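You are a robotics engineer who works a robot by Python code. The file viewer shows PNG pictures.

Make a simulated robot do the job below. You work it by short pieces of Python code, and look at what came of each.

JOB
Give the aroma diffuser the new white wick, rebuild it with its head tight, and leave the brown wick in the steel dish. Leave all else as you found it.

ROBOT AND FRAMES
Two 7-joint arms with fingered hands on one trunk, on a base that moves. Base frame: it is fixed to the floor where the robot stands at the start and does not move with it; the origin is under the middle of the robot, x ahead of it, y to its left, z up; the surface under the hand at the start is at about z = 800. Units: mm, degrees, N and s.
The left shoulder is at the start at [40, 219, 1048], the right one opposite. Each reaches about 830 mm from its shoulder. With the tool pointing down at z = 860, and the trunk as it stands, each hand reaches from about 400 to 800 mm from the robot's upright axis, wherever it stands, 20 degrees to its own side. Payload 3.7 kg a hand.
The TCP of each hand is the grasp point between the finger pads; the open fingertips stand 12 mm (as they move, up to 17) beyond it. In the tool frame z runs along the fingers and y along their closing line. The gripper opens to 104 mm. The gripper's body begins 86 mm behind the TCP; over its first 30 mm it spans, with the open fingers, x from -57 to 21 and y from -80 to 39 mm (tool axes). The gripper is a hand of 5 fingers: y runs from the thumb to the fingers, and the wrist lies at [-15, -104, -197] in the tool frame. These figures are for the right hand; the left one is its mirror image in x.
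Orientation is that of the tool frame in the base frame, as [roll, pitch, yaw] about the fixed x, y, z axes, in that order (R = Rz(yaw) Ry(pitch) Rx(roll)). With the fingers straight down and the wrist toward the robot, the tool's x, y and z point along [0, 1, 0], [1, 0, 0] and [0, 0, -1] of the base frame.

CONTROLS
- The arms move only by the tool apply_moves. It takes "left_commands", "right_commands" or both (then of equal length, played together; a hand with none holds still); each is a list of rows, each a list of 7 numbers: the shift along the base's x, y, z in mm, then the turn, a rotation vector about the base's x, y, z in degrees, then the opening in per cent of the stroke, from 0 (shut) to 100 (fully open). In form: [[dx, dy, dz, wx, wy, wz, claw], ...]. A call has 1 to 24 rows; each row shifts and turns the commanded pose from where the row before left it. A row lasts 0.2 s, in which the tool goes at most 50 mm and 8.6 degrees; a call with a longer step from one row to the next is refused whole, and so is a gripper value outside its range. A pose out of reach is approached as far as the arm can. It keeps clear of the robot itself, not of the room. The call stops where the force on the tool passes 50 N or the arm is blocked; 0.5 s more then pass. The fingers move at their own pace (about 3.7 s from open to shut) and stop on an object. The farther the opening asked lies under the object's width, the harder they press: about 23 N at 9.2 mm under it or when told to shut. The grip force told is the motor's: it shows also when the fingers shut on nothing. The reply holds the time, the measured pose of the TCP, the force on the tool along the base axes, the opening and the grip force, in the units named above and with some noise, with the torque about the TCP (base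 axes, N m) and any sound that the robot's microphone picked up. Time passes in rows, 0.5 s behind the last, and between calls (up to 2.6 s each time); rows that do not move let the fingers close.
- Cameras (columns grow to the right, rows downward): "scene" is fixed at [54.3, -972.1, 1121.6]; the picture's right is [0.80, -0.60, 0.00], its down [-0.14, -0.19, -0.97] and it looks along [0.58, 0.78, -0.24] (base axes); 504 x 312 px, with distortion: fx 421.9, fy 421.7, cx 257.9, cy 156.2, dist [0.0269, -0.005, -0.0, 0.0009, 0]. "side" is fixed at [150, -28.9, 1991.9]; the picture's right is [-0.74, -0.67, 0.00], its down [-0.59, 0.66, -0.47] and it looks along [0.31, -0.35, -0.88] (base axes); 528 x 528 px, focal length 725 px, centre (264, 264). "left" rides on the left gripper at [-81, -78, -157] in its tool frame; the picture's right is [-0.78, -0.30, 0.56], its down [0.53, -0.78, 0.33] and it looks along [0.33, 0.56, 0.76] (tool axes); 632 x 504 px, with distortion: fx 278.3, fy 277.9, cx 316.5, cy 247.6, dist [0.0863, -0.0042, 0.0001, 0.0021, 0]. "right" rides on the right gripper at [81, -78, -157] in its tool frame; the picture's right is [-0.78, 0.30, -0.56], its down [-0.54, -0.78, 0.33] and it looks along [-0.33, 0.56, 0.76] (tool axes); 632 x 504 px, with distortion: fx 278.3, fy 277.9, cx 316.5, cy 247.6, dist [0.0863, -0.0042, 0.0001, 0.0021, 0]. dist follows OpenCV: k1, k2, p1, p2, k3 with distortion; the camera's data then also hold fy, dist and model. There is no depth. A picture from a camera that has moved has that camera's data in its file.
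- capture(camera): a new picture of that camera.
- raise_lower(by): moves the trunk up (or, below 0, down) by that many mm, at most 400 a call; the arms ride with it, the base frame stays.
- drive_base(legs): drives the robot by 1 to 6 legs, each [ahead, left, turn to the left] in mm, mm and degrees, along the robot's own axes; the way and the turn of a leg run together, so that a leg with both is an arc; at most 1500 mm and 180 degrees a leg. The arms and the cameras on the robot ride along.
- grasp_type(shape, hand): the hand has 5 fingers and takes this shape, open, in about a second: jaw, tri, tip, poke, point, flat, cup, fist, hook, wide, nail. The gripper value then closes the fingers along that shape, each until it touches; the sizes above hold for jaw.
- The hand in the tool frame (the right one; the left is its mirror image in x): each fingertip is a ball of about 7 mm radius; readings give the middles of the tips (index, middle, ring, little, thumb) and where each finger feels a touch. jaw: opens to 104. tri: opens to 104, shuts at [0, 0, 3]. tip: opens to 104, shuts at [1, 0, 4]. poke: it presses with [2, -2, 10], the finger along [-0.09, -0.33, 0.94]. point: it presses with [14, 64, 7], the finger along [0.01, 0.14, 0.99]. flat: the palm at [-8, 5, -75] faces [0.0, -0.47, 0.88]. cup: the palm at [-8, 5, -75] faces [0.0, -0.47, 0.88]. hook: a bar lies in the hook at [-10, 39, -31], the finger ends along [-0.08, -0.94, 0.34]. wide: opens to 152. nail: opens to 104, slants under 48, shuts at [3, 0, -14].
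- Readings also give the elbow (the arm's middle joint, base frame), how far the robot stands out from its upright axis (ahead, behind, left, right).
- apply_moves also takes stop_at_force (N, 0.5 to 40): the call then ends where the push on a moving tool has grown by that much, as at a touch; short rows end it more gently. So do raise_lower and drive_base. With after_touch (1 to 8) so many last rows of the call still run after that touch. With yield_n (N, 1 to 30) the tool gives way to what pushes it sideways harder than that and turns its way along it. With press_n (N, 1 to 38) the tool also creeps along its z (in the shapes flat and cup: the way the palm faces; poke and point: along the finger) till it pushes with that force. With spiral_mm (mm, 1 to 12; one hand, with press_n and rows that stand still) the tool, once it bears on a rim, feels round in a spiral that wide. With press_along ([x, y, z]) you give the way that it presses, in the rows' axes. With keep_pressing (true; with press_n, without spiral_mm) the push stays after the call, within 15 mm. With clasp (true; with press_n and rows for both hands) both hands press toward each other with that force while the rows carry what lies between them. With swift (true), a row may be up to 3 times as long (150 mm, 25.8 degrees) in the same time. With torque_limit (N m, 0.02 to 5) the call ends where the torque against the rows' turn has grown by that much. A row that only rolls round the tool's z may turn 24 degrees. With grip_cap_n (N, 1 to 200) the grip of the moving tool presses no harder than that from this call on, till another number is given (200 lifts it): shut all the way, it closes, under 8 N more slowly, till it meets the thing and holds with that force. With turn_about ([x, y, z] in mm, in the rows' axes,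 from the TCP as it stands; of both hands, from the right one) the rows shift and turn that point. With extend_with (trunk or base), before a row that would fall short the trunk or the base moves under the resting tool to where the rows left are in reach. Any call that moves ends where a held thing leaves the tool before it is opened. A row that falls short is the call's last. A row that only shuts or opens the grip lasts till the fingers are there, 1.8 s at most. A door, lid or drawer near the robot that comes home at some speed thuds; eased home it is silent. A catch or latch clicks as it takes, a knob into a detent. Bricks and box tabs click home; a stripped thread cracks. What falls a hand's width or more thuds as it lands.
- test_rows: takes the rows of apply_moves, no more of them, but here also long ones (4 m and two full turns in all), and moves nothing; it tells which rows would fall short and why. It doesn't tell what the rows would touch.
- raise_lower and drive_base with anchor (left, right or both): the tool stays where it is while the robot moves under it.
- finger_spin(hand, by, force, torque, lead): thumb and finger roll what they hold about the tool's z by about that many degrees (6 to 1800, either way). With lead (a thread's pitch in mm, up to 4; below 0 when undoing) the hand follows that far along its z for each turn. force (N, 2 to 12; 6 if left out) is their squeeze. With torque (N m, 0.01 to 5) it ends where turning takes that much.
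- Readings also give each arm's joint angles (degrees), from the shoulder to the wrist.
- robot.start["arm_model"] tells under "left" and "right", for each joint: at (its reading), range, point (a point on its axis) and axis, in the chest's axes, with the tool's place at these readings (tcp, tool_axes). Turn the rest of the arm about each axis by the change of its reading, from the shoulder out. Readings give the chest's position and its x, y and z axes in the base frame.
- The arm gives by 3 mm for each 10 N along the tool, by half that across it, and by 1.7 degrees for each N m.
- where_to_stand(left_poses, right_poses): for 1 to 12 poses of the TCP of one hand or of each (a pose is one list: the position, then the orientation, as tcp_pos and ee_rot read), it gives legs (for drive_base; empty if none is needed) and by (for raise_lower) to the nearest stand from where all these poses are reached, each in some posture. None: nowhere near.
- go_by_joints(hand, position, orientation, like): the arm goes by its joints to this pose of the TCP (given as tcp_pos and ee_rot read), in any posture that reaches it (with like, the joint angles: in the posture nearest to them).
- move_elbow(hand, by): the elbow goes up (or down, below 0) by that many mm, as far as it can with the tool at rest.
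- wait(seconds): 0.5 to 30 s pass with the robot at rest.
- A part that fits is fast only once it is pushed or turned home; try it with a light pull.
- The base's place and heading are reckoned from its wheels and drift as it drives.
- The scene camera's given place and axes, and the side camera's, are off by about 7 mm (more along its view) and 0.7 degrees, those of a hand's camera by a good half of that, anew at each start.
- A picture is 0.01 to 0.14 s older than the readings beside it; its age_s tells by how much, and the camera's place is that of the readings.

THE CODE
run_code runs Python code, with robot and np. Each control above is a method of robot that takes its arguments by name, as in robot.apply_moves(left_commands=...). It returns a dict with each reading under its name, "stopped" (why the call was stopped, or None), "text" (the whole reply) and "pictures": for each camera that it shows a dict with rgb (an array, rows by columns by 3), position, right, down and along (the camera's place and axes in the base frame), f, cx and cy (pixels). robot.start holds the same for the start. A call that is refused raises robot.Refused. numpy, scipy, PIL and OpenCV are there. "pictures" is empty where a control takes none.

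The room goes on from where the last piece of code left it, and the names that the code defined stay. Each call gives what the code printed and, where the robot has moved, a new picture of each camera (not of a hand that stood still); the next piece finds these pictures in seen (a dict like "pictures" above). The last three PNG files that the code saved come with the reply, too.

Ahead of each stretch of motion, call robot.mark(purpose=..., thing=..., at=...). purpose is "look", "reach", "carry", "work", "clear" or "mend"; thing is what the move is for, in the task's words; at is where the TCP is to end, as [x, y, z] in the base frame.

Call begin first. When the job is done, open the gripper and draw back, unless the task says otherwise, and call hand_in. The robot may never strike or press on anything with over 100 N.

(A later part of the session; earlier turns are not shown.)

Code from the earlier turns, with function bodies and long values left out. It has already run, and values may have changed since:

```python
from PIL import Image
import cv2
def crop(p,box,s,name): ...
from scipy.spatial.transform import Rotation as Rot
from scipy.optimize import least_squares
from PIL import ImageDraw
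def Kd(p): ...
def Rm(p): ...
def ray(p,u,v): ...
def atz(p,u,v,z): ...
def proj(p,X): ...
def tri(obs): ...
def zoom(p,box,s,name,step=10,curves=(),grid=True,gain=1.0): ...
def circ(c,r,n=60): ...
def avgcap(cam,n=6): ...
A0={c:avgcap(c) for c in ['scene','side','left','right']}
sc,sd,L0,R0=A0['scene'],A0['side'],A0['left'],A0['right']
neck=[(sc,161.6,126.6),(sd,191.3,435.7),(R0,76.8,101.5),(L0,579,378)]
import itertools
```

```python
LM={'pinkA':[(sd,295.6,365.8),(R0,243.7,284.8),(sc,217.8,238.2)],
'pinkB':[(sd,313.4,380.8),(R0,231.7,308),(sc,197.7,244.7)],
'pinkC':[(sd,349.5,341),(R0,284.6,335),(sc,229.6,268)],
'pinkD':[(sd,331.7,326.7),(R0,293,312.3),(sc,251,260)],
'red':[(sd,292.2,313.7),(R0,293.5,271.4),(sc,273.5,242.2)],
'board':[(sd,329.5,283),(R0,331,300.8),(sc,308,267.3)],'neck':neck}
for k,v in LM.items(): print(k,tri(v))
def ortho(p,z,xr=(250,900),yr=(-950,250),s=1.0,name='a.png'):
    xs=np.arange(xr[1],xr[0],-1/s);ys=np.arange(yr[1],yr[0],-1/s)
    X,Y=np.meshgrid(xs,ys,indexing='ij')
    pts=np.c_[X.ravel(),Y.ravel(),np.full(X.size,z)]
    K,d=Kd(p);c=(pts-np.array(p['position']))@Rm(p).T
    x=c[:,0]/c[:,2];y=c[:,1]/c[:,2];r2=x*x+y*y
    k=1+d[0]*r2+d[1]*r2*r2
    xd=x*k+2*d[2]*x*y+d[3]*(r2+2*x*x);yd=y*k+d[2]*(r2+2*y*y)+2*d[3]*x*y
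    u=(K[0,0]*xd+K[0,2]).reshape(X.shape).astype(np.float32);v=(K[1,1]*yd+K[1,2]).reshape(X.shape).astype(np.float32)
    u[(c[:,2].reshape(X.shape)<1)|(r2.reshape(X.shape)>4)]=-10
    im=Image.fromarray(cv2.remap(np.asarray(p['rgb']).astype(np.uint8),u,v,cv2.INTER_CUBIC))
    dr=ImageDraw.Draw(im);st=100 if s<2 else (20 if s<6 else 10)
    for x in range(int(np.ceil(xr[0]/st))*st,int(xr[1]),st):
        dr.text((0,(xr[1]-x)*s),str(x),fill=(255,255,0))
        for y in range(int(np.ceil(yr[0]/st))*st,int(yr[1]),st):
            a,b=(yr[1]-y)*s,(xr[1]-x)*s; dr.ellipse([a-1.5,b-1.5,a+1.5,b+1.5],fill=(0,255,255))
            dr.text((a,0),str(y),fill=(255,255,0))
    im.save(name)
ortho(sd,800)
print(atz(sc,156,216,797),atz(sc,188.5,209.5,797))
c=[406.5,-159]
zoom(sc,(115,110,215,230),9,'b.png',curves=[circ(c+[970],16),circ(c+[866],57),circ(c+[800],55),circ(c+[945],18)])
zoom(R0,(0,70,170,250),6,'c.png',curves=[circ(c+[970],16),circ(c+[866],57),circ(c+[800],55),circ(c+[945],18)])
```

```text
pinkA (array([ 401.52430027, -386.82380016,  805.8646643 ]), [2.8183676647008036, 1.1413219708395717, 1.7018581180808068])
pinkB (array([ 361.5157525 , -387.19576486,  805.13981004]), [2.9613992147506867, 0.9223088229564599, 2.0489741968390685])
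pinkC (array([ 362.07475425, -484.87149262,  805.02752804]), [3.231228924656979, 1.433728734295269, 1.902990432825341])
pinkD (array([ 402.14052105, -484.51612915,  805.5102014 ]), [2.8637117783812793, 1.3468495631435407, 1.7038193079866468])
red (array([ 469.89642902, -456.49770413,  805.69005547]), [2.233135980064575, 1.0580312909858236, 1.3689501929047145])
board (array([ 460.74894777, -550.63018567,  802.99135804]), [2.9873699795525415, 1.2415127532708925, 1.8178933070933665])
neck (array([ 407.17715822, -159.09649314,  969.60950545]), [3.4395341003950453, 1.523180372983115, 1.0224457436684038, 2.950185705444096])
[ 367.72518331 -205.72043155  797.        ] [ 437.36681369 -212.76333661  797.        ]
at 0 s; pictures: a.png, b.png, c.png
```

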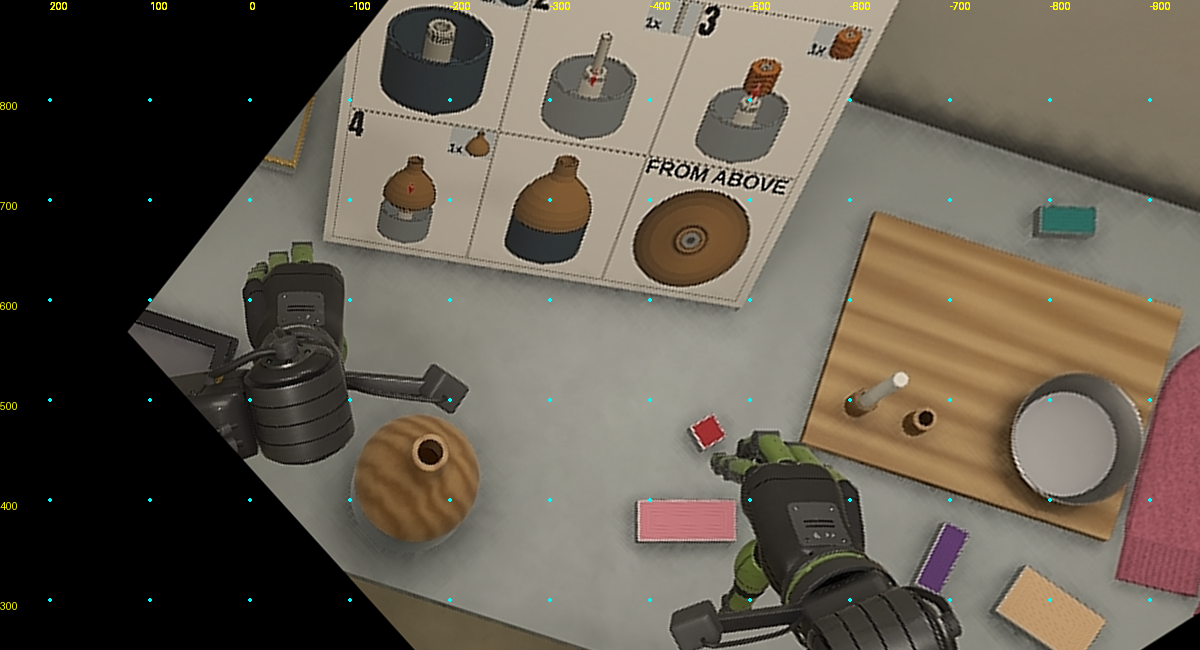

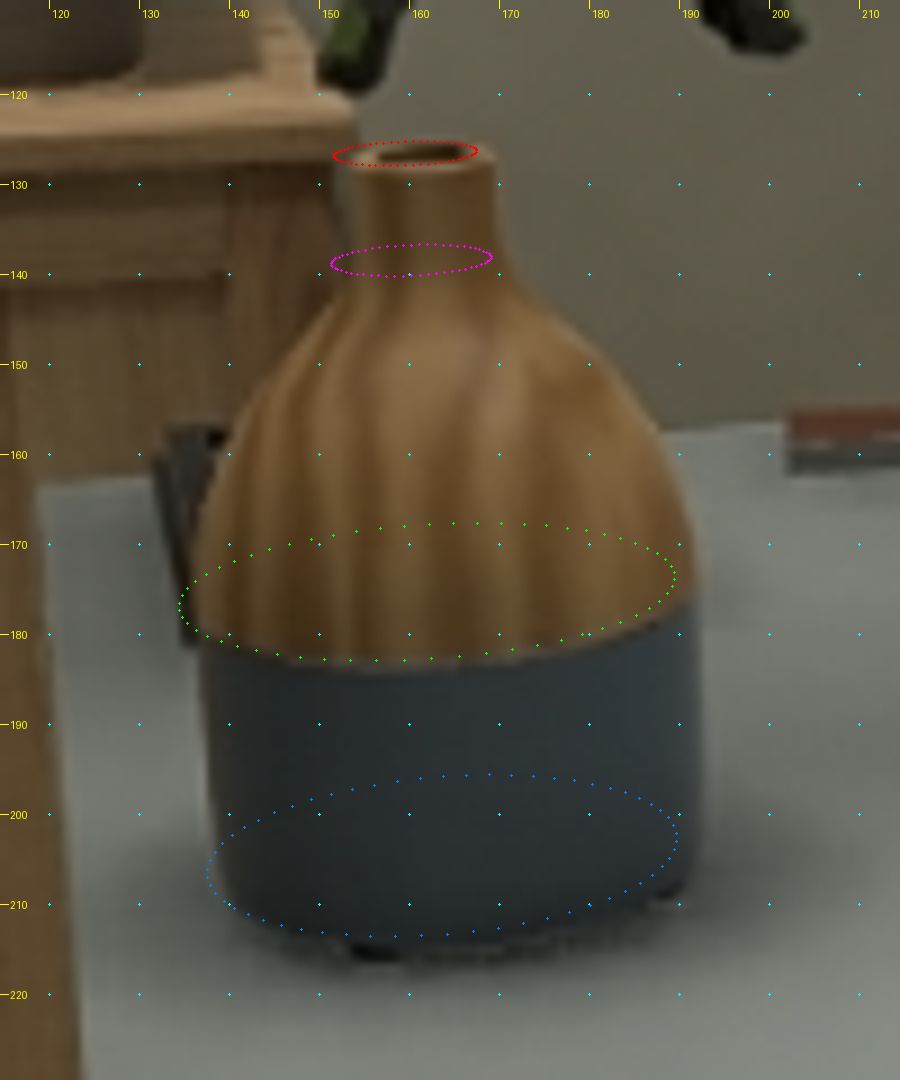

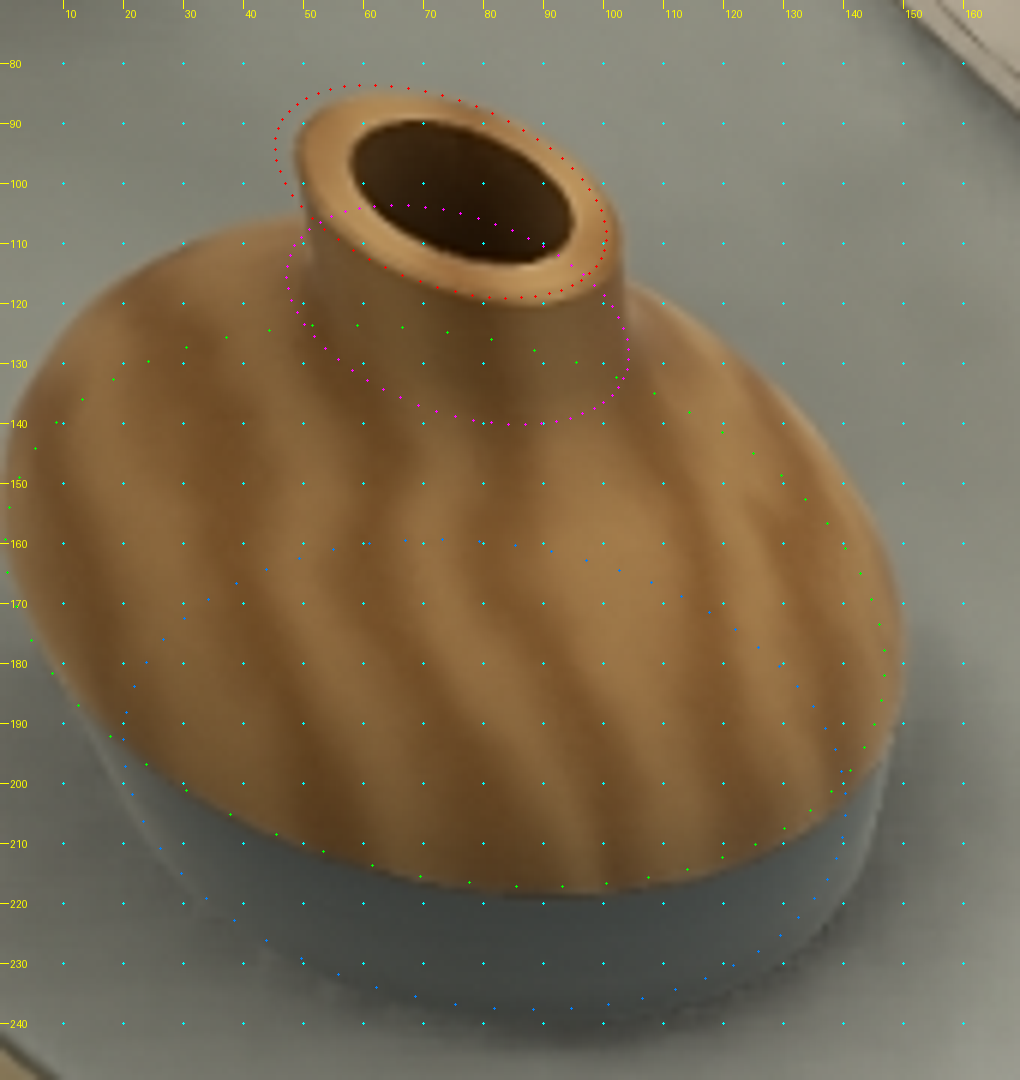

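```python
S=dict(robot.start)
def Rof(rot): return Rot.from_euler('xyz',rot,degrees=True)
def Rdown(h=0,tilt=0):
    # h: heading of tool y ; tilt: tool z leans forward (toward +y tool heading)
    return Rot.from_euler('z',h,degrees=True)*Rot.from_euler('y',-tilt,degrees=True)*Rof([180,0,90])
def eul(R): return [float(a) for a in R.as_euler('xyz',degrees=True)]
def Rside(head,th):
    h=np.radians(head);t=np.radians(th)
    z=np.array([np.cos(h)*np.cos(t),np.sin(h)*np.cos(t),-np.sin(t)]);y=np.array([-np.sin(h),np.cos(h),0]);x=np.cross(y,z)
    return Rot.from_matrix(np.c_[x,y,z])
def wts(hand,p,R):
    r=robot.where_to_stand(**{hand+'_poses':[list(map(float,p))+eul(R)]}); return r['text']
for nm,p,R in [('neck',[407,-159,958],Rdown(0)),('neckup',[407,-159,1050],Rdown(0)),('head',[407,-159,895],Rdown(0)),('cov',[535,-300,892],Rdown(0)),
  ('wick',[494,-604,880],Rdown(-30)),('wick0',[494,-604,880],Rdown(0)),('wickup',[494,-604,980],Rdown(-30)),('dish',[451,-803,890],Rdown(-55)),('dish t30',[451,-803,860],Rdown(-55,30)),('dish t60',[435,-780,850],Rdown(-55,60))]:
    print(nm,wts('right',p,R))
for hd,th in [(-90,15),(-90,30),(-80,25),(-70,25),(-100,25)]:
    print(hd,th,wts('left',[407,-159,845],Rside(hd,th)))
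```

```text
neck legs: []
by: 0.0
neckup legs: []
by: 0.0
head legs: []
by: 0.0
cov legs: []
by: 0.0
wick legs: [[75.0, 0.0, 0.0]]
by: 0.0
wick0 legs: [[0.0, -75.0, 0.0]]
by: 0.0
wickup legs: [[75.0, 0.0, 0.0]]
by: 0.0
dish legs: [[150.0, -75.0, 0.0]]
by: 0.0
dish t30 legs: [[0.0, -75.0, 0.0]]
by: 0.0
dish t60 legs: []
by: -100.0
-90 15 legs: []
by: 0.0
-90 30 legs: []
by: 0.0
-80 25 legs: []
by: 0.0
-70 25 legs: []
by: 0.0
-100 25 legs: []
by: 0.0
at 0 s; pictures: scene, side
```

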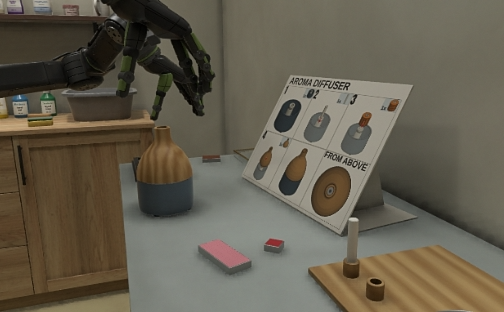

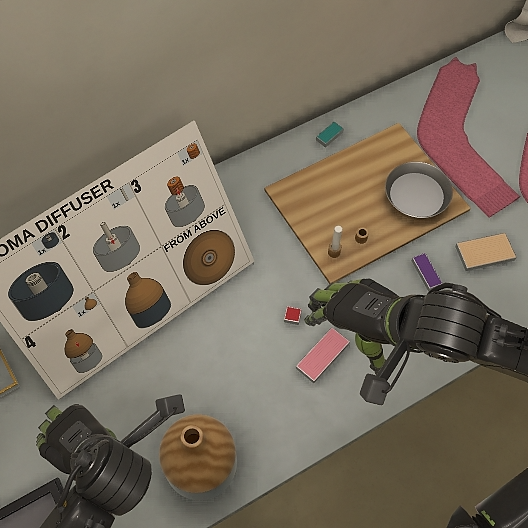

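```python
AM=robot.start['arm_model']
def fk(hand,q):
    m=AM[hand];R=np.eye(3);t=np.zeros(3);pts=[]
    for i in range(7):
        p=np.array(m['point'][i]);a=np.array(m['axis'][i]);pts.append(R@p+t)
        Ri=Rot.from_rotvec(a/np.linalg.norm(a)*np.radians(q[i]-m['at'][i])).as_matrix()
        t=t+R@(p-Ri@p);R=R@Ri
    return R@np.array(m['tcp'])+t,R@np.array(m['tool_axes']).T,np.array(pts)
def ik(hand,p,R,chest=(0,0,1047),hd=0,q0=None):
    m=AM[hand];C=Rot.from_euler('z',hd,degrees=True).as_matrix()
    pc=C.T@(np.array(p,float)-chest);Rc=C.T@R.as_matrix()
    rg=np.array(m['range']);q0=np.array(m['at'] if q0 is None else q0);mid=rg.mean(1);hw=(rg[:,1]-rg[:,0])/2
    def f(q):
        a,B,_=fk(hand,q)
        return np.r_[a-pc,300*Rot.from_matrix(B.T@Rc).as_rotvec(),0.003*(q-q0),0.7*((q-mid)/hw)**5]
    s=least_squares(f,np.clip(q0,rg[:,0]+1,rg[:,1]-1),bounds=(rg[:,0],rg[:,1]))
    pts=fk(hand,s.x)[2]@C.T+chest
    return np.round(s.x),round(float(np.linalg.norm(s.fun[:6])),1),np.round(pts[3]),np.round(pts[5])
np.set_printoptions(suppress=True,precision=1,linewidth=160)
for z in (100,200,300): print([atz(R0,u,v,z) for u,v in [(3,335),(35,362),(45,400),(35,440),(3,478)]])
for ch,hd in [((-45,-170,1047),0),((-45,-170,1047),-15),((-35,-200,1047),0),((-55,-230,1047),0)]:
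    print('---',ch,hd)
    for nm,p,R in [('neck',[407,-159,958],Rdown(20)),('neckup',[407,-159,1050],Rdown(20)),('head',[407,-159,895],Rdown(20)),('cov',[535,-300,892],Rdown(20)),
      ('wick',[494,-604,880],Rdown(-15)),('wickup',[494,-604,980],Rdown(-15)),('dish',[451,-803,890],Rdown(-35)),('dish t30',[451,-803,860],Rdown(-35,30)),('dish t60',[435,-780,850],Rdown(-35,60))]:
        print(nm,*ik('right',p,R,ch,hd))
    for h,th in [(-90,20),(-70,20),(-55,20)]: print('L',h,th,*ik('left',[407,-159,845],Rside(h,th),ch,hd))
print(robot.where_to_stand(right_poses=[[407,-159,958]+eul(Rdown(20)),[407,-159,1050]+eul(Rdown(20)),[407,-159,895]+eul(Rdown(20)),[535,-300,892]+eul(Rdown(20)),[494,-604,880]+eul(Rdown(-15)),[494,-604,980]+eul(Rdown(-15)),[451,-803,870]+eul(Rdown(-35,15))],left_poses=[[407,-159,845]+eul(Rside(-70,20))])['text'])
zoom(R0,(0,230,330,504),3,'a.png',step=50,gain=1.5)
```

```text
[array([255.8, -47.6, 100. ]), array([ 221.9, -143.7,  100. ]), array([ 154.2, -220.9,  100. ]), array([  78.7, -261.6,  100. ]), array([   8.2, -258.5,  100. ])]
[array([254. , -69.7, 200. ]), array([ 223.1, -157.3,  200. ]), array([ 161.4, -227.7,  200. ]), array([  92.6, -264.8,  200. ]), array([  28.3, -261.9,  200. ])]
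[array([252.2, -91.9, 300. ]), array([ 224.2, -171. ,  300. ]), array([ 168.5, -234.5,  300. ]), array([ 106.4, -268. ,  300. ]), array([  48.4, -265.4,  300. ])]
--- (-45, -170, 1047) 0
neck [-66. 147.  84. 117.  76. -67.  70.] 38.4 [ 248. -543. 1159.] [ 307. -255. 1151.]
neckup [-59. 147.  90. 110.  88. -73.  62.] 44.3 [ 231. -543. 1192.] [ 302. -261. 1235.]
head [-66. 147.  73. 120.  68. -59.  76.] 44.6 [ 249. -543. 1155.] [ 307. -262. 1095.]
cov [-61. 147.  55.  93.  89. -42.  43.] 0.0 [ 240. -547. 1169.] [ 442. -350. 1089.]
wick [ 59.  67. -44.  94.  58. -77.  35.] 0.0 [ 121. -673.  990.] [ 389. -591. 1077.]
wickup [ 84.  66. -58.  89.  66. -86.  32.] 0.0 [ 139. -670. 1045.] [ 389. -591. 1177.]
dish [ 55.  74. -34.  72.  59. -73.  25.] 0.0 [  82. -689. 1007.] [ 357. -755. 1087.]
dish t30 [ 25.  93. -41.  96.  18. -37.  87.] 0.0 [   6. -704. 1060.] [ 288. -707.  979.]
dish t60 [  4.  89. -41. 101. -41. -63. 136.] 0.0 [  11. -704. 1032.] [ 244. -664.  858.]
L -90 20 [ 25.  40. -41. 119.  48. -33.  78.] 0.0 [115. 245. 825.] [303.  31. 898.]
L -70 20 [  9.  22. -31. 129.  10. -50.  94.] 0.0 [ 59. 162. 756.] [244. -16. 898.]
L -55 20 [  8.  17. -40. 132. -18. -61. 111.] 0.0 [ 54. 132. 746.] [212. -63. 898.]
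--- (-45, -170, 1047) -15
neck [-66. 147.  83. 119.  77. -52.  61.] 117.0 [ 142. -606. 1159.] [ 263. -339. 1142.]
neckup [-61. 147.  90. 115.  89. -57.  55.] 120.0 [ 130. -603. 1184.] [ 257. -340. 1214.]
head [-66. 147.  74. 122.  69. -45.  67.] 124.2 [ 143. -607. 1156.] [ 262. -345. 1096.]
cov [-66. 147.  65.  99.  85. -36.  38.] 93.3 [ 143. -608. 1153.] [ 361. -422. 1091.]
wick [ 74.  43. -57.  79.  55. -76.  30.] 0.0 [ 115. -647.  990.] [ 389. -591. 1077.]
wickup [-54. 141.  52.  74. 101. -53.  32.] 0.0 [  98. -625. 1189.] [ 389. -591. 1177.]
dish [ 76.  48. -51.  56.  53. -73.  20.] 0.0 [  89. -666. 1007.] [ 357. -755. 1087.]
dish t30 [ 40.  55. -27.  85.  22. -48.  42.] 0.0 [   3. -670.  915.] [ 288. -707.  979.]
dish t60 [ 18.  13.  22.  92.  14. -16.  -8.] 0.0 [  25. -494.  761.] [ 244. -664.  858.]
L -90 20 [ -5.  20.   4. 130.  53. -55.  53.] 0.0 [ 75. 140. 749.] [303.  31. 898.]
L -70 20 [-10.  16.  -7. 140.  12. -52.  83.] 0.0 [ 39. 126. 743.] [244. -16. 898.]
L -55 20 [ -9.  16. -22. 141. -22. -60. 107.] 0.0 [ 44. 119. 741.] [212. -63. 898.]
--- (-35, -200, 1047) 0
neck [-66. 147.  84. 119.  75. -66.  72.] 61.3 [ 258. -573. 1159.] [ 306. -283. 1149.]
neckup [-58. 147.  90. 113.  88. -70.  65.] 66.1 [ 240. -573. 1194.] [ 300. -288. 1230.]
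head [-66. 147.  74. 122.  68. -58.  79.] 67.6 [ 259. -573. 1156.] [ 306. -290. 1096.]
cov [-66. 147.  64.  95.  82. -48.  48.] 2.2 [ 260. -574. 1153.] [ 440. -352. 1089.]
wick [ 60.  67. -46. 100.  57. -79.  41.] 0.0 [ 131. -703.  992.] [ 389. -591. 1077.]
wickup [ 86.  66. -61.  95.  66. -87.  38.] 0.0 [ 148. -700. 1049.] [ 389. -591. 1177.]
dish [ 50.  78. -33.  81.  59. -75.  33.] 0.0 [  75. -724. 1010.] [ 357. -755. 1087.]
dish t30 [ 28.  95. -45. 103.  16. -42.  92.] 0.0 [  10. -734. 1069.] [ 288. -707.  979.]
dish t60 [  5.  90. -44. 108. -40. -69. 133.] 0.0 [  20. -734. 1035.] [ 244. -664.  858.]
L -90 20 [ 25.  49. -42. 122.  52. -27.  79.] 0.0 [111. 250. 854.] [303.  31. 898.]
L -70 20 [  4.  24. -24. 132.  17. -49.  88.] 0.0 [ 42. 142. 756.] [244. -16. 898.]
L -55 20 [  3.  19. -33. 135. -13. -59. 106.] 0.0 [ 35. 113. 744.] [212. -63. 898.]
--- (-55, -230, 1047) 0
neck [-66. 147.  83. 117.  75. -61.  71.] 88.9 [ 238. -603. 1159.] [ 298. -316. 1146.]
neckup [-60. 147.  90. 112.  85. -67.  65.] 93.4 [ 225. -603. 1185.] [ 292. -319. 1222.]
head [-66. 147.  73. 120.  68. -54.  77.] 95.5 [ 239. -603. 1156.] [ 298. -322. 1097.]
cov [-66. 147.  64.  95.  81. -45.  50.] 32.5 [ 240. -604. 1153.] [ 419. -381. 1090.]
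wick [ 66.  62. -52.  98.  55. -81.  44.] 0.0 [ 139. -719.  992.] [ 389. -591. 1077.]
wickup [ 90.  61. -66.  93.  65. -87.  42.] 0.0 [ 153. -716. 1057.] [ 389. -591. 1177.]
dish [ 55.  74. -38.  83.  56. -77.  37.] 0.0 [  75. -748. 1005.] [ 357. -755. 1087.]
dish t30 [ 16.  89. -28. 105.  16. -49.  85.] 0.0 [   6. -764. 1038.] [ 288. -707.  979.]
dish t60 [ -4.  81. -26. 109. -40. -67. 121.] 0.0 [  -2. -759.  988.] [ 244. -664.  858.]
L -90 20 [ 38.  57. -56. 117.  61. -16.  78.] 0.0 [106. 249. 907.] [303.  31. 898.]
L -70 20 [  4.  25. -17. 129.  26. -48.  81.] 0.0 [ 24. 120. 759.] [244. -16. 898.]
L -55 20 [  2.  19. -24. 134.  -4. -55.  99.] 0.0 [ 11.  85. 745.] [212. -63. 898.]
legs: [[0.0, -150.0, 0.0]]
by: 100.0
at 0 s; pictures: scene, side, a.png
```

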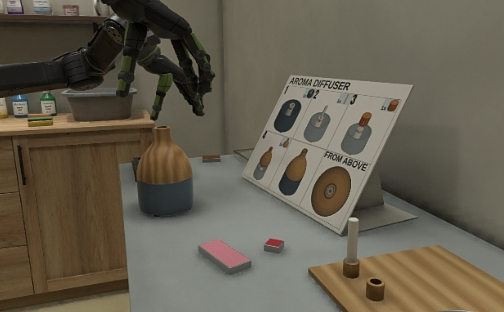

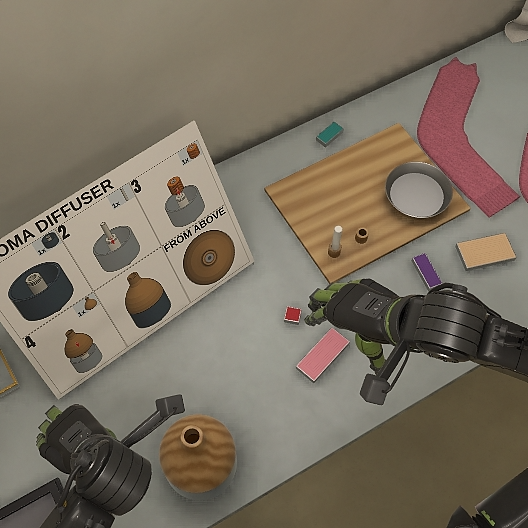

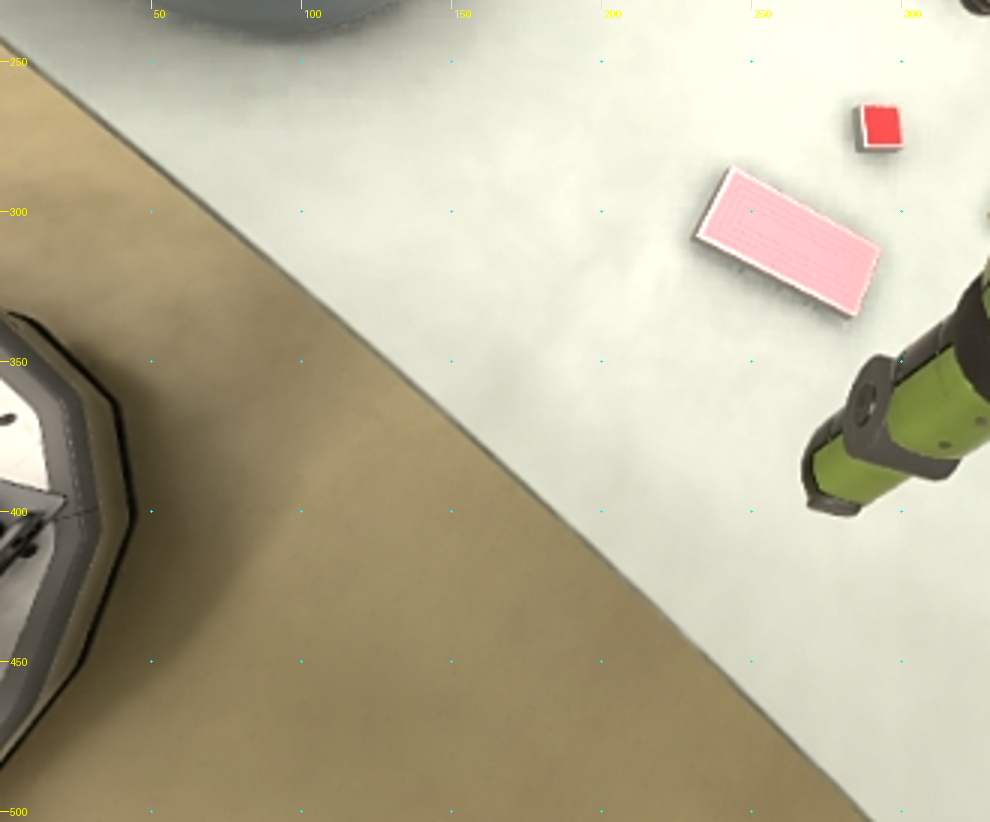

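```python
qs=[70,20,-60,100,55,-90,60]
for ch,hd in [((-20,-150,1047),0),((-20,-150,1110),0),((-20,-150,1147),0),((-10,-110,1090),0)]:
    print('---',ch,hd)
    for nm,p,R in [('neck',[407,-159,958],Rdown(30)),('neckup',[407,-159,1050],Rdown(30)),('head0',[407,-159,895],Rdown(0)),('head',[407,-159,895],Rdown(30)),('head60',[407,-159,895],Rdown(60)),('cov',[535,-300,892],Rdown(30)),
      ('wick',[494,-604,880],Rdown(-15)),('wickup',[494,-604,980],Rdown(-15)),('dish',[451,-803,890],Rdown(-35)),('dish t30',[451,-803,860],Rdown(-35,30))]:
        print(nm,*ik('right',p,R,ch,hd,qs))
    for h,th in [(-90,20),(-90,35),(-75,20)]: print('L',h,th,*ik('left',[407,-159,845],Rside(h,th),ch,hd))
```

```text
--- (-20, -150, 1047) 0
neck [100.  31. -79. 117.  74. -80.  59.] 0.0 [ 297. -511. 1101.] [ 324. -224. 1155.]
neckup [113.  29. -78. 108.  88. -82.  53.] 0.0 [ 282. -503. 1165.] [ 324. -224. 1247.]
head0 [107.  21. -98. 119.  66. -86. 100.] 0.0 [ 309. -464. 1134.] [ 303. -174. 1092.]
head [ 90.  31. -81. 120.  63. -79.  60.] 0.0 [ 301. -514. 1051.] [ 324. -224. 1092.]
head60 [ 78.  33. -67. 114.  76. -73.  18.] 0.0 [ 291. -524.  999.] [ 368. -257. 1092.]
cov [ 77.  43. -64.  97.  69. -73.  21.] 0.0 [ 260. -569. 1002.] [ 452. -365. 1089.]
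wick [ 68.  76. -58.  97.  65. -71.  36.] 0.0 [ 112. -670. 1022.] [ 389. -591. 1077.]
wickup [ 90.  73. -66.  92.  71. -83.  32.] 0.0 [ 131. -664. 1057.] [ 389. -591. 1177.]
dish [ 68.  82. -56.  72.  68. -67.  25.] 0.0 [  78. -679. 1037.] [ 357. -755. 1087.]
dish t30 [  2.  48.  32.  96.  26. -55.  17.] 0.0 [  45. -610.  845.] [ 288. -707.  979.]
L -90 20 [ 20.  36. -39. 124.  40. -37.  81.] 0.0 [127. 247. 805.] [303.  31. 898.]
L -90 35 [ 36.  39. -51. 127.  34. -52.  91.] 0.0 [181. 260. 849.] [303.  11. 946.]
L -75 20 [  9.  24. -34. 131.  12. -49.  93.] 0.0 [ 83. 189. 759.] [257.  -2. 898.]
--- (-20, -150, 1110) 0
neck [ 90.  31. -81. 120.  63. -79.  60.] 0.0 [ 301. -514. 1114.] [ 324. -224. 1155.]
neckup [104.  30. -79. 115.  78. -80.  57.] 0.0 [ 293. -509. 1186.] [ 324. -224. 1247.]
head0 [  96.   21. -100.  119.   55.  -87.  102.] 0.0 [ 321. -463. 1140.] [ 303. -174. 1092.]
head [ 78.  31. -81. 121.  51. -78.  60.] 0.0 [ 296. -514. 1058.] [ 324. -224. 1092.]
head60 [ 69.  34. -69. 114.  68. -69.  16.] 0.0 [ 278. -527. 1020.] [ 368. -257. 1092.]
cov [ 68.  43. -63.  97.  63. -68.  20.] 0.0 [ 250. -569. 1028.] [ 452. -365. 1089.]
wick [ 59.  76. -59.  97.  60. -62.  40.] 0.0 [ 107. -670. 1072.] [ 389. -591. 1077.]
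wickup [ 75.  75. -59.  96.  67. -76.  35.] 0.0 [ 118. -669. 1095.] [ 389. -591. 1177.]
dish [ 60.  83. -60.  73.  69. -56.  29.] 0.0 [  73. -679. 1092.] [ 357. -755. 1087.]
dish t30 [ -4.  47.  28.  92.  23. -44.  24.] 0.0 [  22. -607.  903.] [ 288. -707.  979.]
L -90 20 [ 17.  37. -44. 116.  40. -26.  76.] 0.0 [109. 249. 862.] [303.  31. 898.]
L -90 35 [ 29.  39. -53. 122.  28. -43.  88.] 0.0 [154. 258. 891.] [303.  11. 946.]
L -75 20 [  1.  21. -32. 123.  12. -37.  85.] 0.0 [ 41. 176. 811.] [257.  -2. 898.]
--- (-20, -150, 1147) 0
neck [ 83.  31. -81. 121.  56. -78.  60.] 0.0 [ 299. -514. 1118.] [ 324. -224. 1155.]
neckup [ 99.  31. -80. 118.  72. -80.  59.] 0.0 [ 298. -512. 1195.] [ 324. -224. 1247.]
head0 [  89.   21. -100.  118.   47.  -88.  102.] 0.0 [ 322. -463. 1139.] [ 303. -174. 1092.]
head [ 71.  31. -81. 120.  45. -77.  58.] 0.0 [ 288. -514. 1062.] [ 324. -224. 1092.]
head60 [ 64.  34. -70. 113.  63. -67.  15.] 0.0 [ 269. -527. 1035.] [ 368. -257. 1092.]
cov [ 63.  42. -63.  96.  60. -65.  20.] 0.0 [ 244. -568. 1046.] [ 452. -365. 1089.]
wick [ 55.  75. -61.  96.  57. -57.  42.] 0.0 [ 107. -669. 1100.] [ 389. -591. 1077.]
wickup [ 68.  76. -58.  97.  65. -71.  36.] 0.0 [ 112. -670. 1122.] [ 389. -591. 1177.]
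dish [ 56.  82. -62.  72.  69. -50.  31.] 0.0 [  76. -679. 1122.] [ 357. -755. 1087.]
dish t30 [ 44.  89. -76.  89.  -8. -32. 114.] 0.0 [  40. -684. 1134.] [ 288. -707.  979.]
L -90 20 [ 16.  36. -47. 111.  41. -19.  73.] 0.0 [104. 247. 896.] [303.  31. 898.]
L -90 35 [ 25.  38. -53. 117.  26. -38.  86.] 0.0 [139. 253. 916.] [303.  11. 946.]
L -75 20 [ -3.  20. -31. 117.  14. -30.  79.] 0.0 [ 23. 167. 844.] [257.  -2. 898.]
--- (-10, -110, 1090) 0
neck [ 92.  39. -78. 125.  68. -79.  57.] 0.0 [ 288. -511. 1103.] [ 324. -224. 1155.]
neckup [107.  38. -77. 118.  83. -81.  54.] 0.0 [ 280. -504. 1172.] [ 324. -224. 1247.]
head0 [ 99.  29. -99. 126.  57. -87. 100.] 0.0 [ 313. -464. 1133.] [ 303. -174. 1092.]
head [ 80.  39. -79. 126.  56. -78.  57.] 0.0 [ 284. -512. 1050.] [ 324. -224. 1092.]
head60 [ 69.  41. -65. 119.  73. -71.  14.] 0.0 [ 268. -521. 1011.] [ 368. -257. 1092.]
cov [ 68.  49. -60. 100.  68. -69.  16.] 0.0 [ 239. -554. 1018.] [ 452. -365. 1089.]
wick [ 61.  80. -59.  94.  67. -60.  32.] 0.0 [  99. -636. 1065.] [ 389. -591. 1077.]
wickup [ 76.  77. -57.  91.  71. -76.  27.] 0.0 [ 115. -633. 1082.] [ 389. -591. 1177.]
dish [ 62.  82. -56.  64.  73. -58.  18.] 0.0 [  88. -639. 1073.] [ 357. -755. 1087.]
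dish t30 [ -2.  50.  33.  86.  31. -44.  14.] 0.0 [  39. -576.  894.] [ 288. -707.  979.]
L -90 20 [ 17.  29. -44. 119.  30. -34.  81.] 0.0 [125. 252. 822.] [303.  31. 898.]
L -90 35 [ 32.  32. -55. 123.  23. -51.  93.] 0.0 [185. 266. 860.] [303.  11. 946.]
L -75 20 [  6.  19. -40. 125.   1. -43.  95.] 0.0 [ 75. 201. 789.] [257.  -2. 898.]
at 0 s; pictures: none, as the robot has not moved
```

```python
for ch,hd in [((0,0,1047),0)]:
    for nm,p,R in [('neck',[407,-159,958],Rdown(20)),('neckup',[407,-159,1050],Rdown(20)),('head0',[407,-159,895],Rdown(0)),('head',[407,-159,895],Rdown(30)),('head60',[407,-159,895],Rdown(60)),('cov',[535,-300,892],Rdown(30)),
      ('wick',[494,-604,880],Rdown(-30)),('wickup',[494,-604,980],Rdown(-30)),('dish',[451,-803,890],Rdown(-55)),('dish t30',[451,-803,860],Rdown(-55,30)),('dish t60',[435,-780,850],Rdown(-55,60))]:
        print(nm,*ik('right',p,R,ch,hd,qs))
def pose(hand): return np.array(S[hand+'_tcp_pos'],float),Rof(S[hand+'_ee_rot'])
def longrows(hand,wps,claw=100):
    p,R=pose(hand);rows=[]
    for q,Q in wps:
        rows.append([float(a) for a in np.r_[np.array(q)-p,(Q*R.inv()).as_rotvec(degrees=True),claw]]);p=np.array(q,float);R=Q
    return rows
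print(robot.test_rows(right_commands=longrows('right',[([494,-604,980],Rdown(-30)),([494,-604,880],Rdown(-30)),([451,-803,900],Rdown(-55,0)),([451,-803,860],Rdown(-55,30))]))['text'])
print(robot.test_rows(right_commands=longrows('right',[([313,-379,1073],Rdown(0)),([407,-159,1030],Rdown(25)),([407,-159,958],Rdown(25)),([407,-159,895],Rdown(25)),([535,-300,1050],Rdown(25)),([535,-300,895],Rdown(25))]),
  left_commands=longrows('left',[([407,-20,880],Rside(-90,25))]*3+[([407,-159,845],Rside(-90,25))]*3))['text'])
```

```text
neck [ 97.  58. -74. 130.  78. -82.  53.] 0.0 [ 221. -476. 1078.] [ 314. -209. 1155.]
neckup [116.  55. -78. 120.  93. -86.  49.] 0.0 [ 217. -464. 1139.] [ 314. -209. 1247.]
head0 [ 99.  54. -90. 135.  63. -86.  82.] 0.0 [ 240. -461. 1082.] [ 303. -174. 1092.]
head [ 77.  60. -65. 131.  71. -76.  40.] 0.0 [ 209. -484. 1018.] [ 324. -224. 1092.]
head60 [ 67.  59. -53. 121.  90. -73.  -1.] 0.0 [ 207. -481.  991.] [ 368. -257. 1092.]
cov [ 68.  61. -52.  95.  81. -72.  -0.] 0.0 [ 201. -486.  997.] [ 452. -365. 1089.]
wick [ 66.  80. -56.  78.  67. -67.  29.] 0.0 [ 109. -527. 1031.] [ 396. -565. 1077.]
wickup [ 87.  76. -61.  73.  66. -81.  22.] 0.0 [ 133. -520. 1054.] [ 396. -565. 1177.]
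dish [ 92.  59. -44.   8.  42. -59.   2.] 1.6 [ 215. -481. 1068.] [ 378. -724. 1087.]
dish t30 [ 56.  87. -68.  67.  28. -34.  76.] 0.0 [  71. -533. 1037.] [ 330. -657.  979.]
dish t60 [ 14.  29.  47.  77. -14. -11.  22.] 0.0 [ 116. -384.  789.] [ 295. -606.  858.]
every row is in reach
right fingertips at the last pose, as now bent (base frame): [[485.0, -841.0, 887.0], [472.0, -852.0, 887.0], [456.0, -860.0, 890.0], [438.0, -859.0, 906.0], [421.0, -761.0, 830.0]]
every row is in reach
left fingertips at the last pose, as now bent (base frame): [[464.0, -163.0, 850.0], [465.0, -157.0, 834.0], [466.0, -146.0, 820.0], [463.0, -123.0, 815.0], [347.0, -160.0, 845.0]]
right fingertips at the last pose, as now bent (base frame): [[584.0, -269.0, 893.0], [592.0, -284.0, 892.0], [599.0, -299.0, 896.0], [604.0, -314.0, 915.0], [481.0, -324.0, 894.0]]
at 0 s; pictures: scene, side
```

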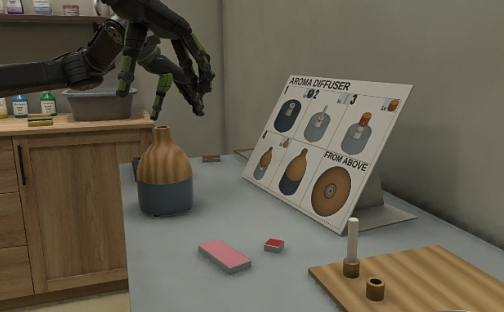

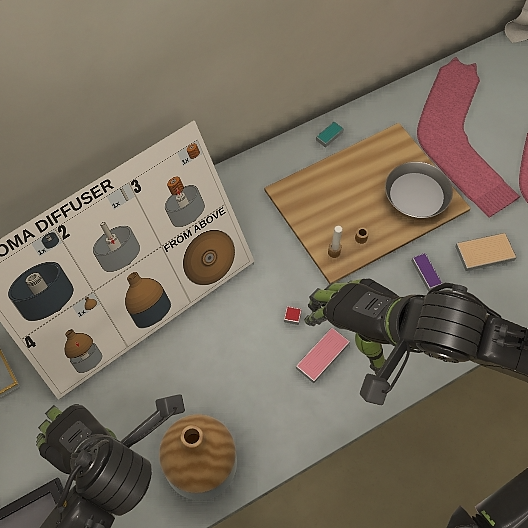

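```python
zoom(L0,(200,240,380,480),5,'a.png',gain=1.8)
zoom(sd,(0,450,110,528),9,'b.png',gain=1.8)
zoom(sc,(110,140,170,200),14,'c.png',gain=2.2)
for uv in [(343,438),(334,306),(222,434)]: print(uv,[atz(L0,*uv,z) for z in (797,830,860,900)])
print([atz(sd,60,477,z) for z in (797,830,860,900)])
print([atz(sc,135,181.5,z) for z in (797,830)],[atz(sc,132,160,z) for z in (797,830,860)])
```

```text
(343, 438) [array([414.5,  61.5, 797. ]), array([414. ,  41.7, 830. ]), array([413.6,  23.7, 860. ]), array([412.9,  -0.3, 900. ])]
(334, 306) [array([558. ,  13.8, 797. ]), array([543.7,  -1.5, 830. ]), array([530.7, -15.3, 860. ]), array([513.4, -33.7, 900. ])]
(222, 434) [array([475.3, 260.2, 797. ]), array([469. , 221.3, 830. ]), array([463.2, 186. , 860. ]), array([455.5, 138.9, 900. ])]
[array([559. ,   9.5, 797. ]), array([547.7,   8.4, 830. ]), array([537.4,   7.5, 860. ]), array([523.7,   6.2, 900. ])]
[array([420.3,  46.3, 797. ]), array([383.1, -57.3, 830. ])] [array([494.6, 265.4, 797. ]), array([449.9, 139.6, 830. ]), array([409.2,  25.3, 860. ])]
at 0 s; pictures: a.png, b.png, c.png
```

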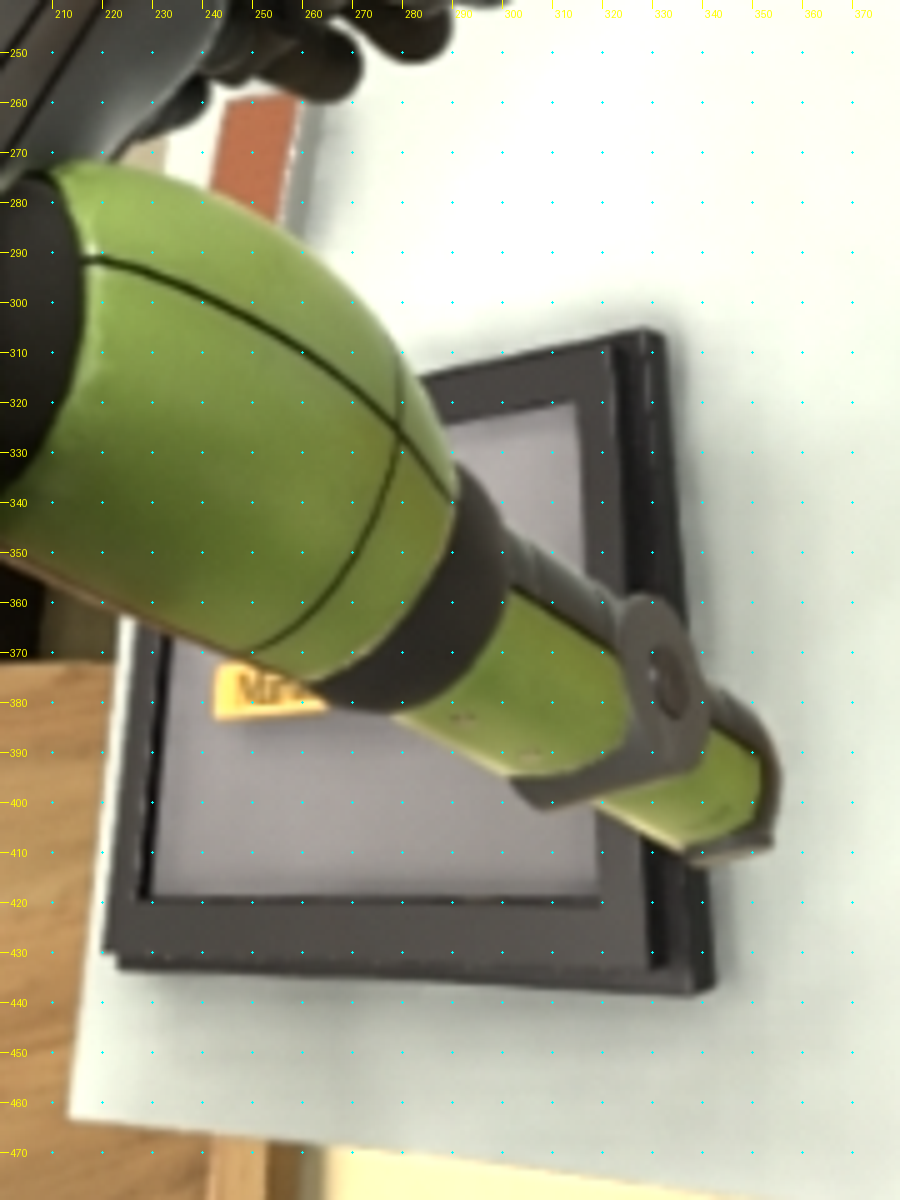

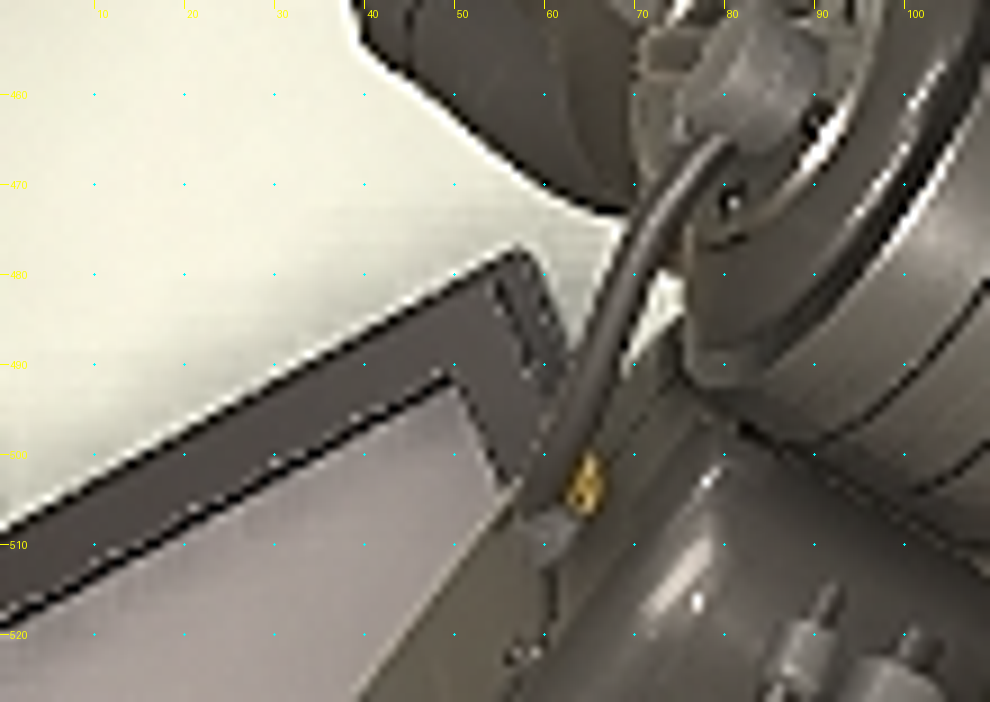

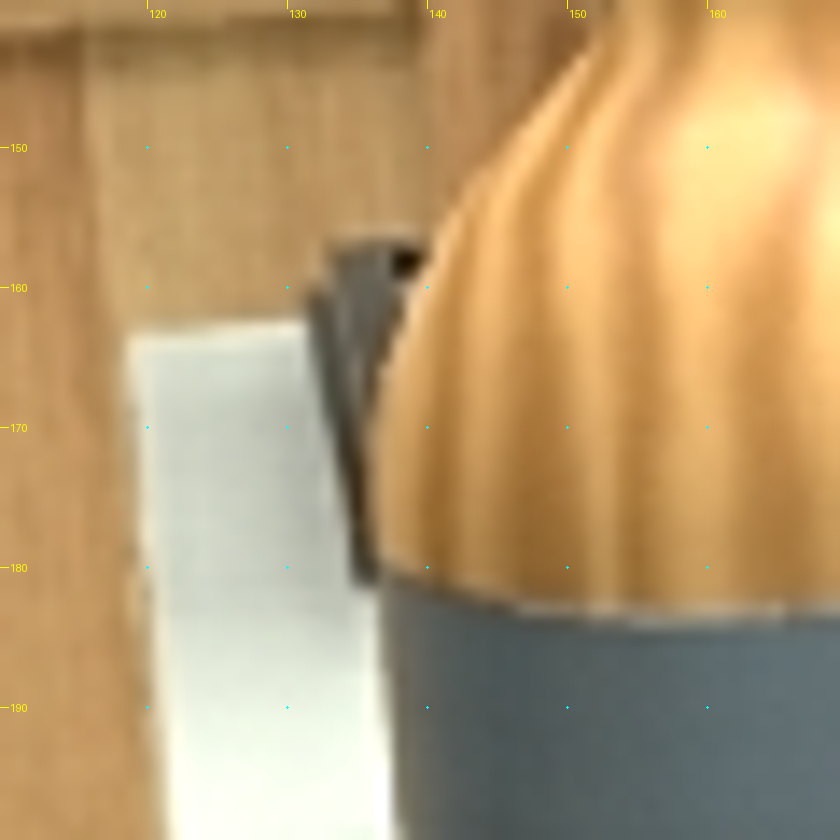

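```python
from scipy.spatial.transform import Slerp
from scipy.ndimage import gaussian_filter1d
HIST=[]
def upd(r,show=True,hands=('left','right')):
    for k,v in r.items():
        if k not in('pictures','text'): S[k]=v
    HIST.append(r)
    if show:
        skip=('chest','stands out','trunk','robot x')+tuple(h+'_' for h in('left','right') if h not in hands)
        print('\n'.join(l for l in r['text'].split('\n') if not l.startswith(skip)));print('--')
    return r
CL={'left':100,'right':100}
def plan(hand,wps,claw=None,n=None,v=40,w=7,rnd=15,delay=0,start=None,cfrac=(0,1)):
    p,R=pose(hand) if start is None else start
    ps=[p]+[np.array(a,float) for a,b in wps];Rs=[R]
    for a,b in wps: Rs.append(Rs[-1] if b is None else b)
    d=[max(np.linalg.norm(ps[i+1]-ps[i])/v,np.degrees((Rs[i+1]*Rs[i].inv()).magnitude())/w,1e-3) for i in range(len(wps))]
    s=np.r_[0,np.cumsum(d)];T=s[-1]
    if n is None: n=max(2,int(np.ceil(T*1.3)))
    u=np.linspace(0,1,401);vel=np.minimum(1,np.minimum(u+.03,1.03-u)/.27);e=np.r_[0,np.cumsum((vel[1:]+vel[:-1])/2)];e/=e[-1]
    g=np.linspace(0,T,401);Pp=np.array([np.interp(g,s,np.array(ps)[:,k]) for k in range(3)]).T
    if len(wps)>1 and rnd>0:
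        ext=np.r_[2*Pp[0]-Pp[:0:-1],Pp,2*Pp[-1]-Pp[-2::-1]]
        Pp=gaussian_filter1d(ext,min(90,rnd/v/T*400),axis=0)[400:801]
    ss=np.clip(np.interp(np.linspace(0,1,n+1),u,e)*T,0,T)
    Q=np.array([np.interp(ss,g,Pp[:,k]) for k in range(3)]).T;RR=Slerp(s,Rot.concatenate(Rs))(ss)
    c0=CL[hand];c1=c0 if claw is None else claw
    rows=[[0,0,0,0,0,0,float(c0)]]*delay
    for i in range(n):
        f=np.clip(((i+1)/n-cfrac[0])/(cfrac[1]-cfrac[0]),0,1)
        rows.append([float(a) for a in np.r_[Q[i+1]-Q[i],(RR[i+1]*RR[i].inv()).as_rotvec(degrees=True),c0+(c1-c0)*f]])
    return rows
def run(left=None,right=None,show=True,**kw):
    a={};n=max(len(left or []),len(right or []))
    for h,r in(('left',left),('right',right)):
        if r: a[h+'_commands']=r+[[0,0,0,0,0,0,r[-1][6]]]*(n-len(r))
    res=robot.apply_moves(**a,**kw)
    for h,r in(('left',left),('right',right)):
        if r: CL[h]=r[-1][6]
    return upd(res,show)
def test(left=None,right=None):
    a={};n=max(len(left or []),len(right or []))
    for h,r in(('left',left),('right',right)):
        if r: a[h+'_commands']=r+[[0,0,0,0,0,0,r[-1][6]]]*(n-len(r))
    t=robot.test_rows(**a)['text'];print(n,t);return t.startswith('every row')
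def still(c,n=1): return [[0,0,0,0,0,0,float(c)]]*n
def snap(cam,n=5):
    ims=[];rs=[]
    for i in range(n):
        r=robot.capture(camera=cam);rs.append(r);ims.append(np.asarray(r['pictures'][cam]['rgb']).astype(float))
    p=dict(rs[-1]['pictures'][cam]);p['rgb']=np.mean(ims,0)
    for k in('position','right','down','along'): p[k]=np.mean([r['pictures'][cam][k] for r in rs],0)
    return p
print(robot.capture(camera='right').keys())
lr=plan('left',[([407,-50,896],Rside(-90,25))],n=12)
rr=plan('right',[([407,-159,1015],Rdown(25))],claw=60,n=12,delay=3)
if test(lr,rr):
    robot.mark(purpose='reach',thing='aroma diffuser (cover neck, and base to steady it)',at=[407,-159,958])
    upd(robot.grasp_type(shape='wide',hand='left'),False)
    upd(robot.grasp_type(shape='tri',hand='right'),False)
    run(lr,rr)
```

```text
dict_keys(['stopped', 'text', 'taken', 'pictures'])
15 every row is in reach
left fingertips at the last pose, as now bent (base frame): [[464.0, -54.0, 901.0], [465.0, -48.0, 885.0], [466.0, -37.0, 871.0], [463.0, -14.0, 866.0], [347.0, -51.0, 896.0]]
right fingertips at the last pose, as now bent (base frame): [[456.0, -127.0, 1013.0], [464.0, -142.0, 1012.0], [471.0, -158.0, 1016.0], [476.0, -172.0, 1035.0], [352.0, -182.0, 1015.0]]
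clock: 6.0
left_tcp_pos: [407.2, -50.4, 896.2]
left_ee_rot: [-179.3, 65.2, 90.7]
left_force: [0.1, -1.0, -0.3]
left_moment: [0.02, -0.04, 0.01]
left_width: 152.2
left_finger_force: 0.0
left_shape: wide
left_fingertips: [[-6.1, 83.0, -15.7], [10.7, 82.5, -13.1], [28.2, 83.4, -16.8], [44.2, 74.9, -34.5], [0.3, -83.9, -15.8]]
left_joint angles: [48.1, 39.9, -62.7, 132.0, 25.4, -48.1, 114.2]
left_elbow: [233.9, 408.3, 883.6]
right_tcp_pos: [406.2, -157.0, 1016.6]
right_ee_rot: [-179.8, 0.1, 115.0]
right_force: [0.7, 0.0, -0.8]
right_moment: [0.0, 0.0, 0.02]
right_width: 61.9
right_finger_force: 0.0
right_shape: tri
right_fingertips: [[7.9, 37.9, 3.7], [-8.7, 38.4, 4.2], [-24.8, -6.6, -56.4], [-36.3, -8.4, -62.5], [-0.2, -39.7, 2.1]]
right_joint angles: [-17.9, 135.8, 39.3, 123.5, 111.3, -45.5, 37.6]
right_elbow: [129.1, -434.5, 1269.4]
left joints allow a turn about the tool's z of: [360.0, -100.0]
right joints allow a turn about the tool's z of: [70.0, -130.0]
--
at 6 s; pictures: scene, right, left, side
```

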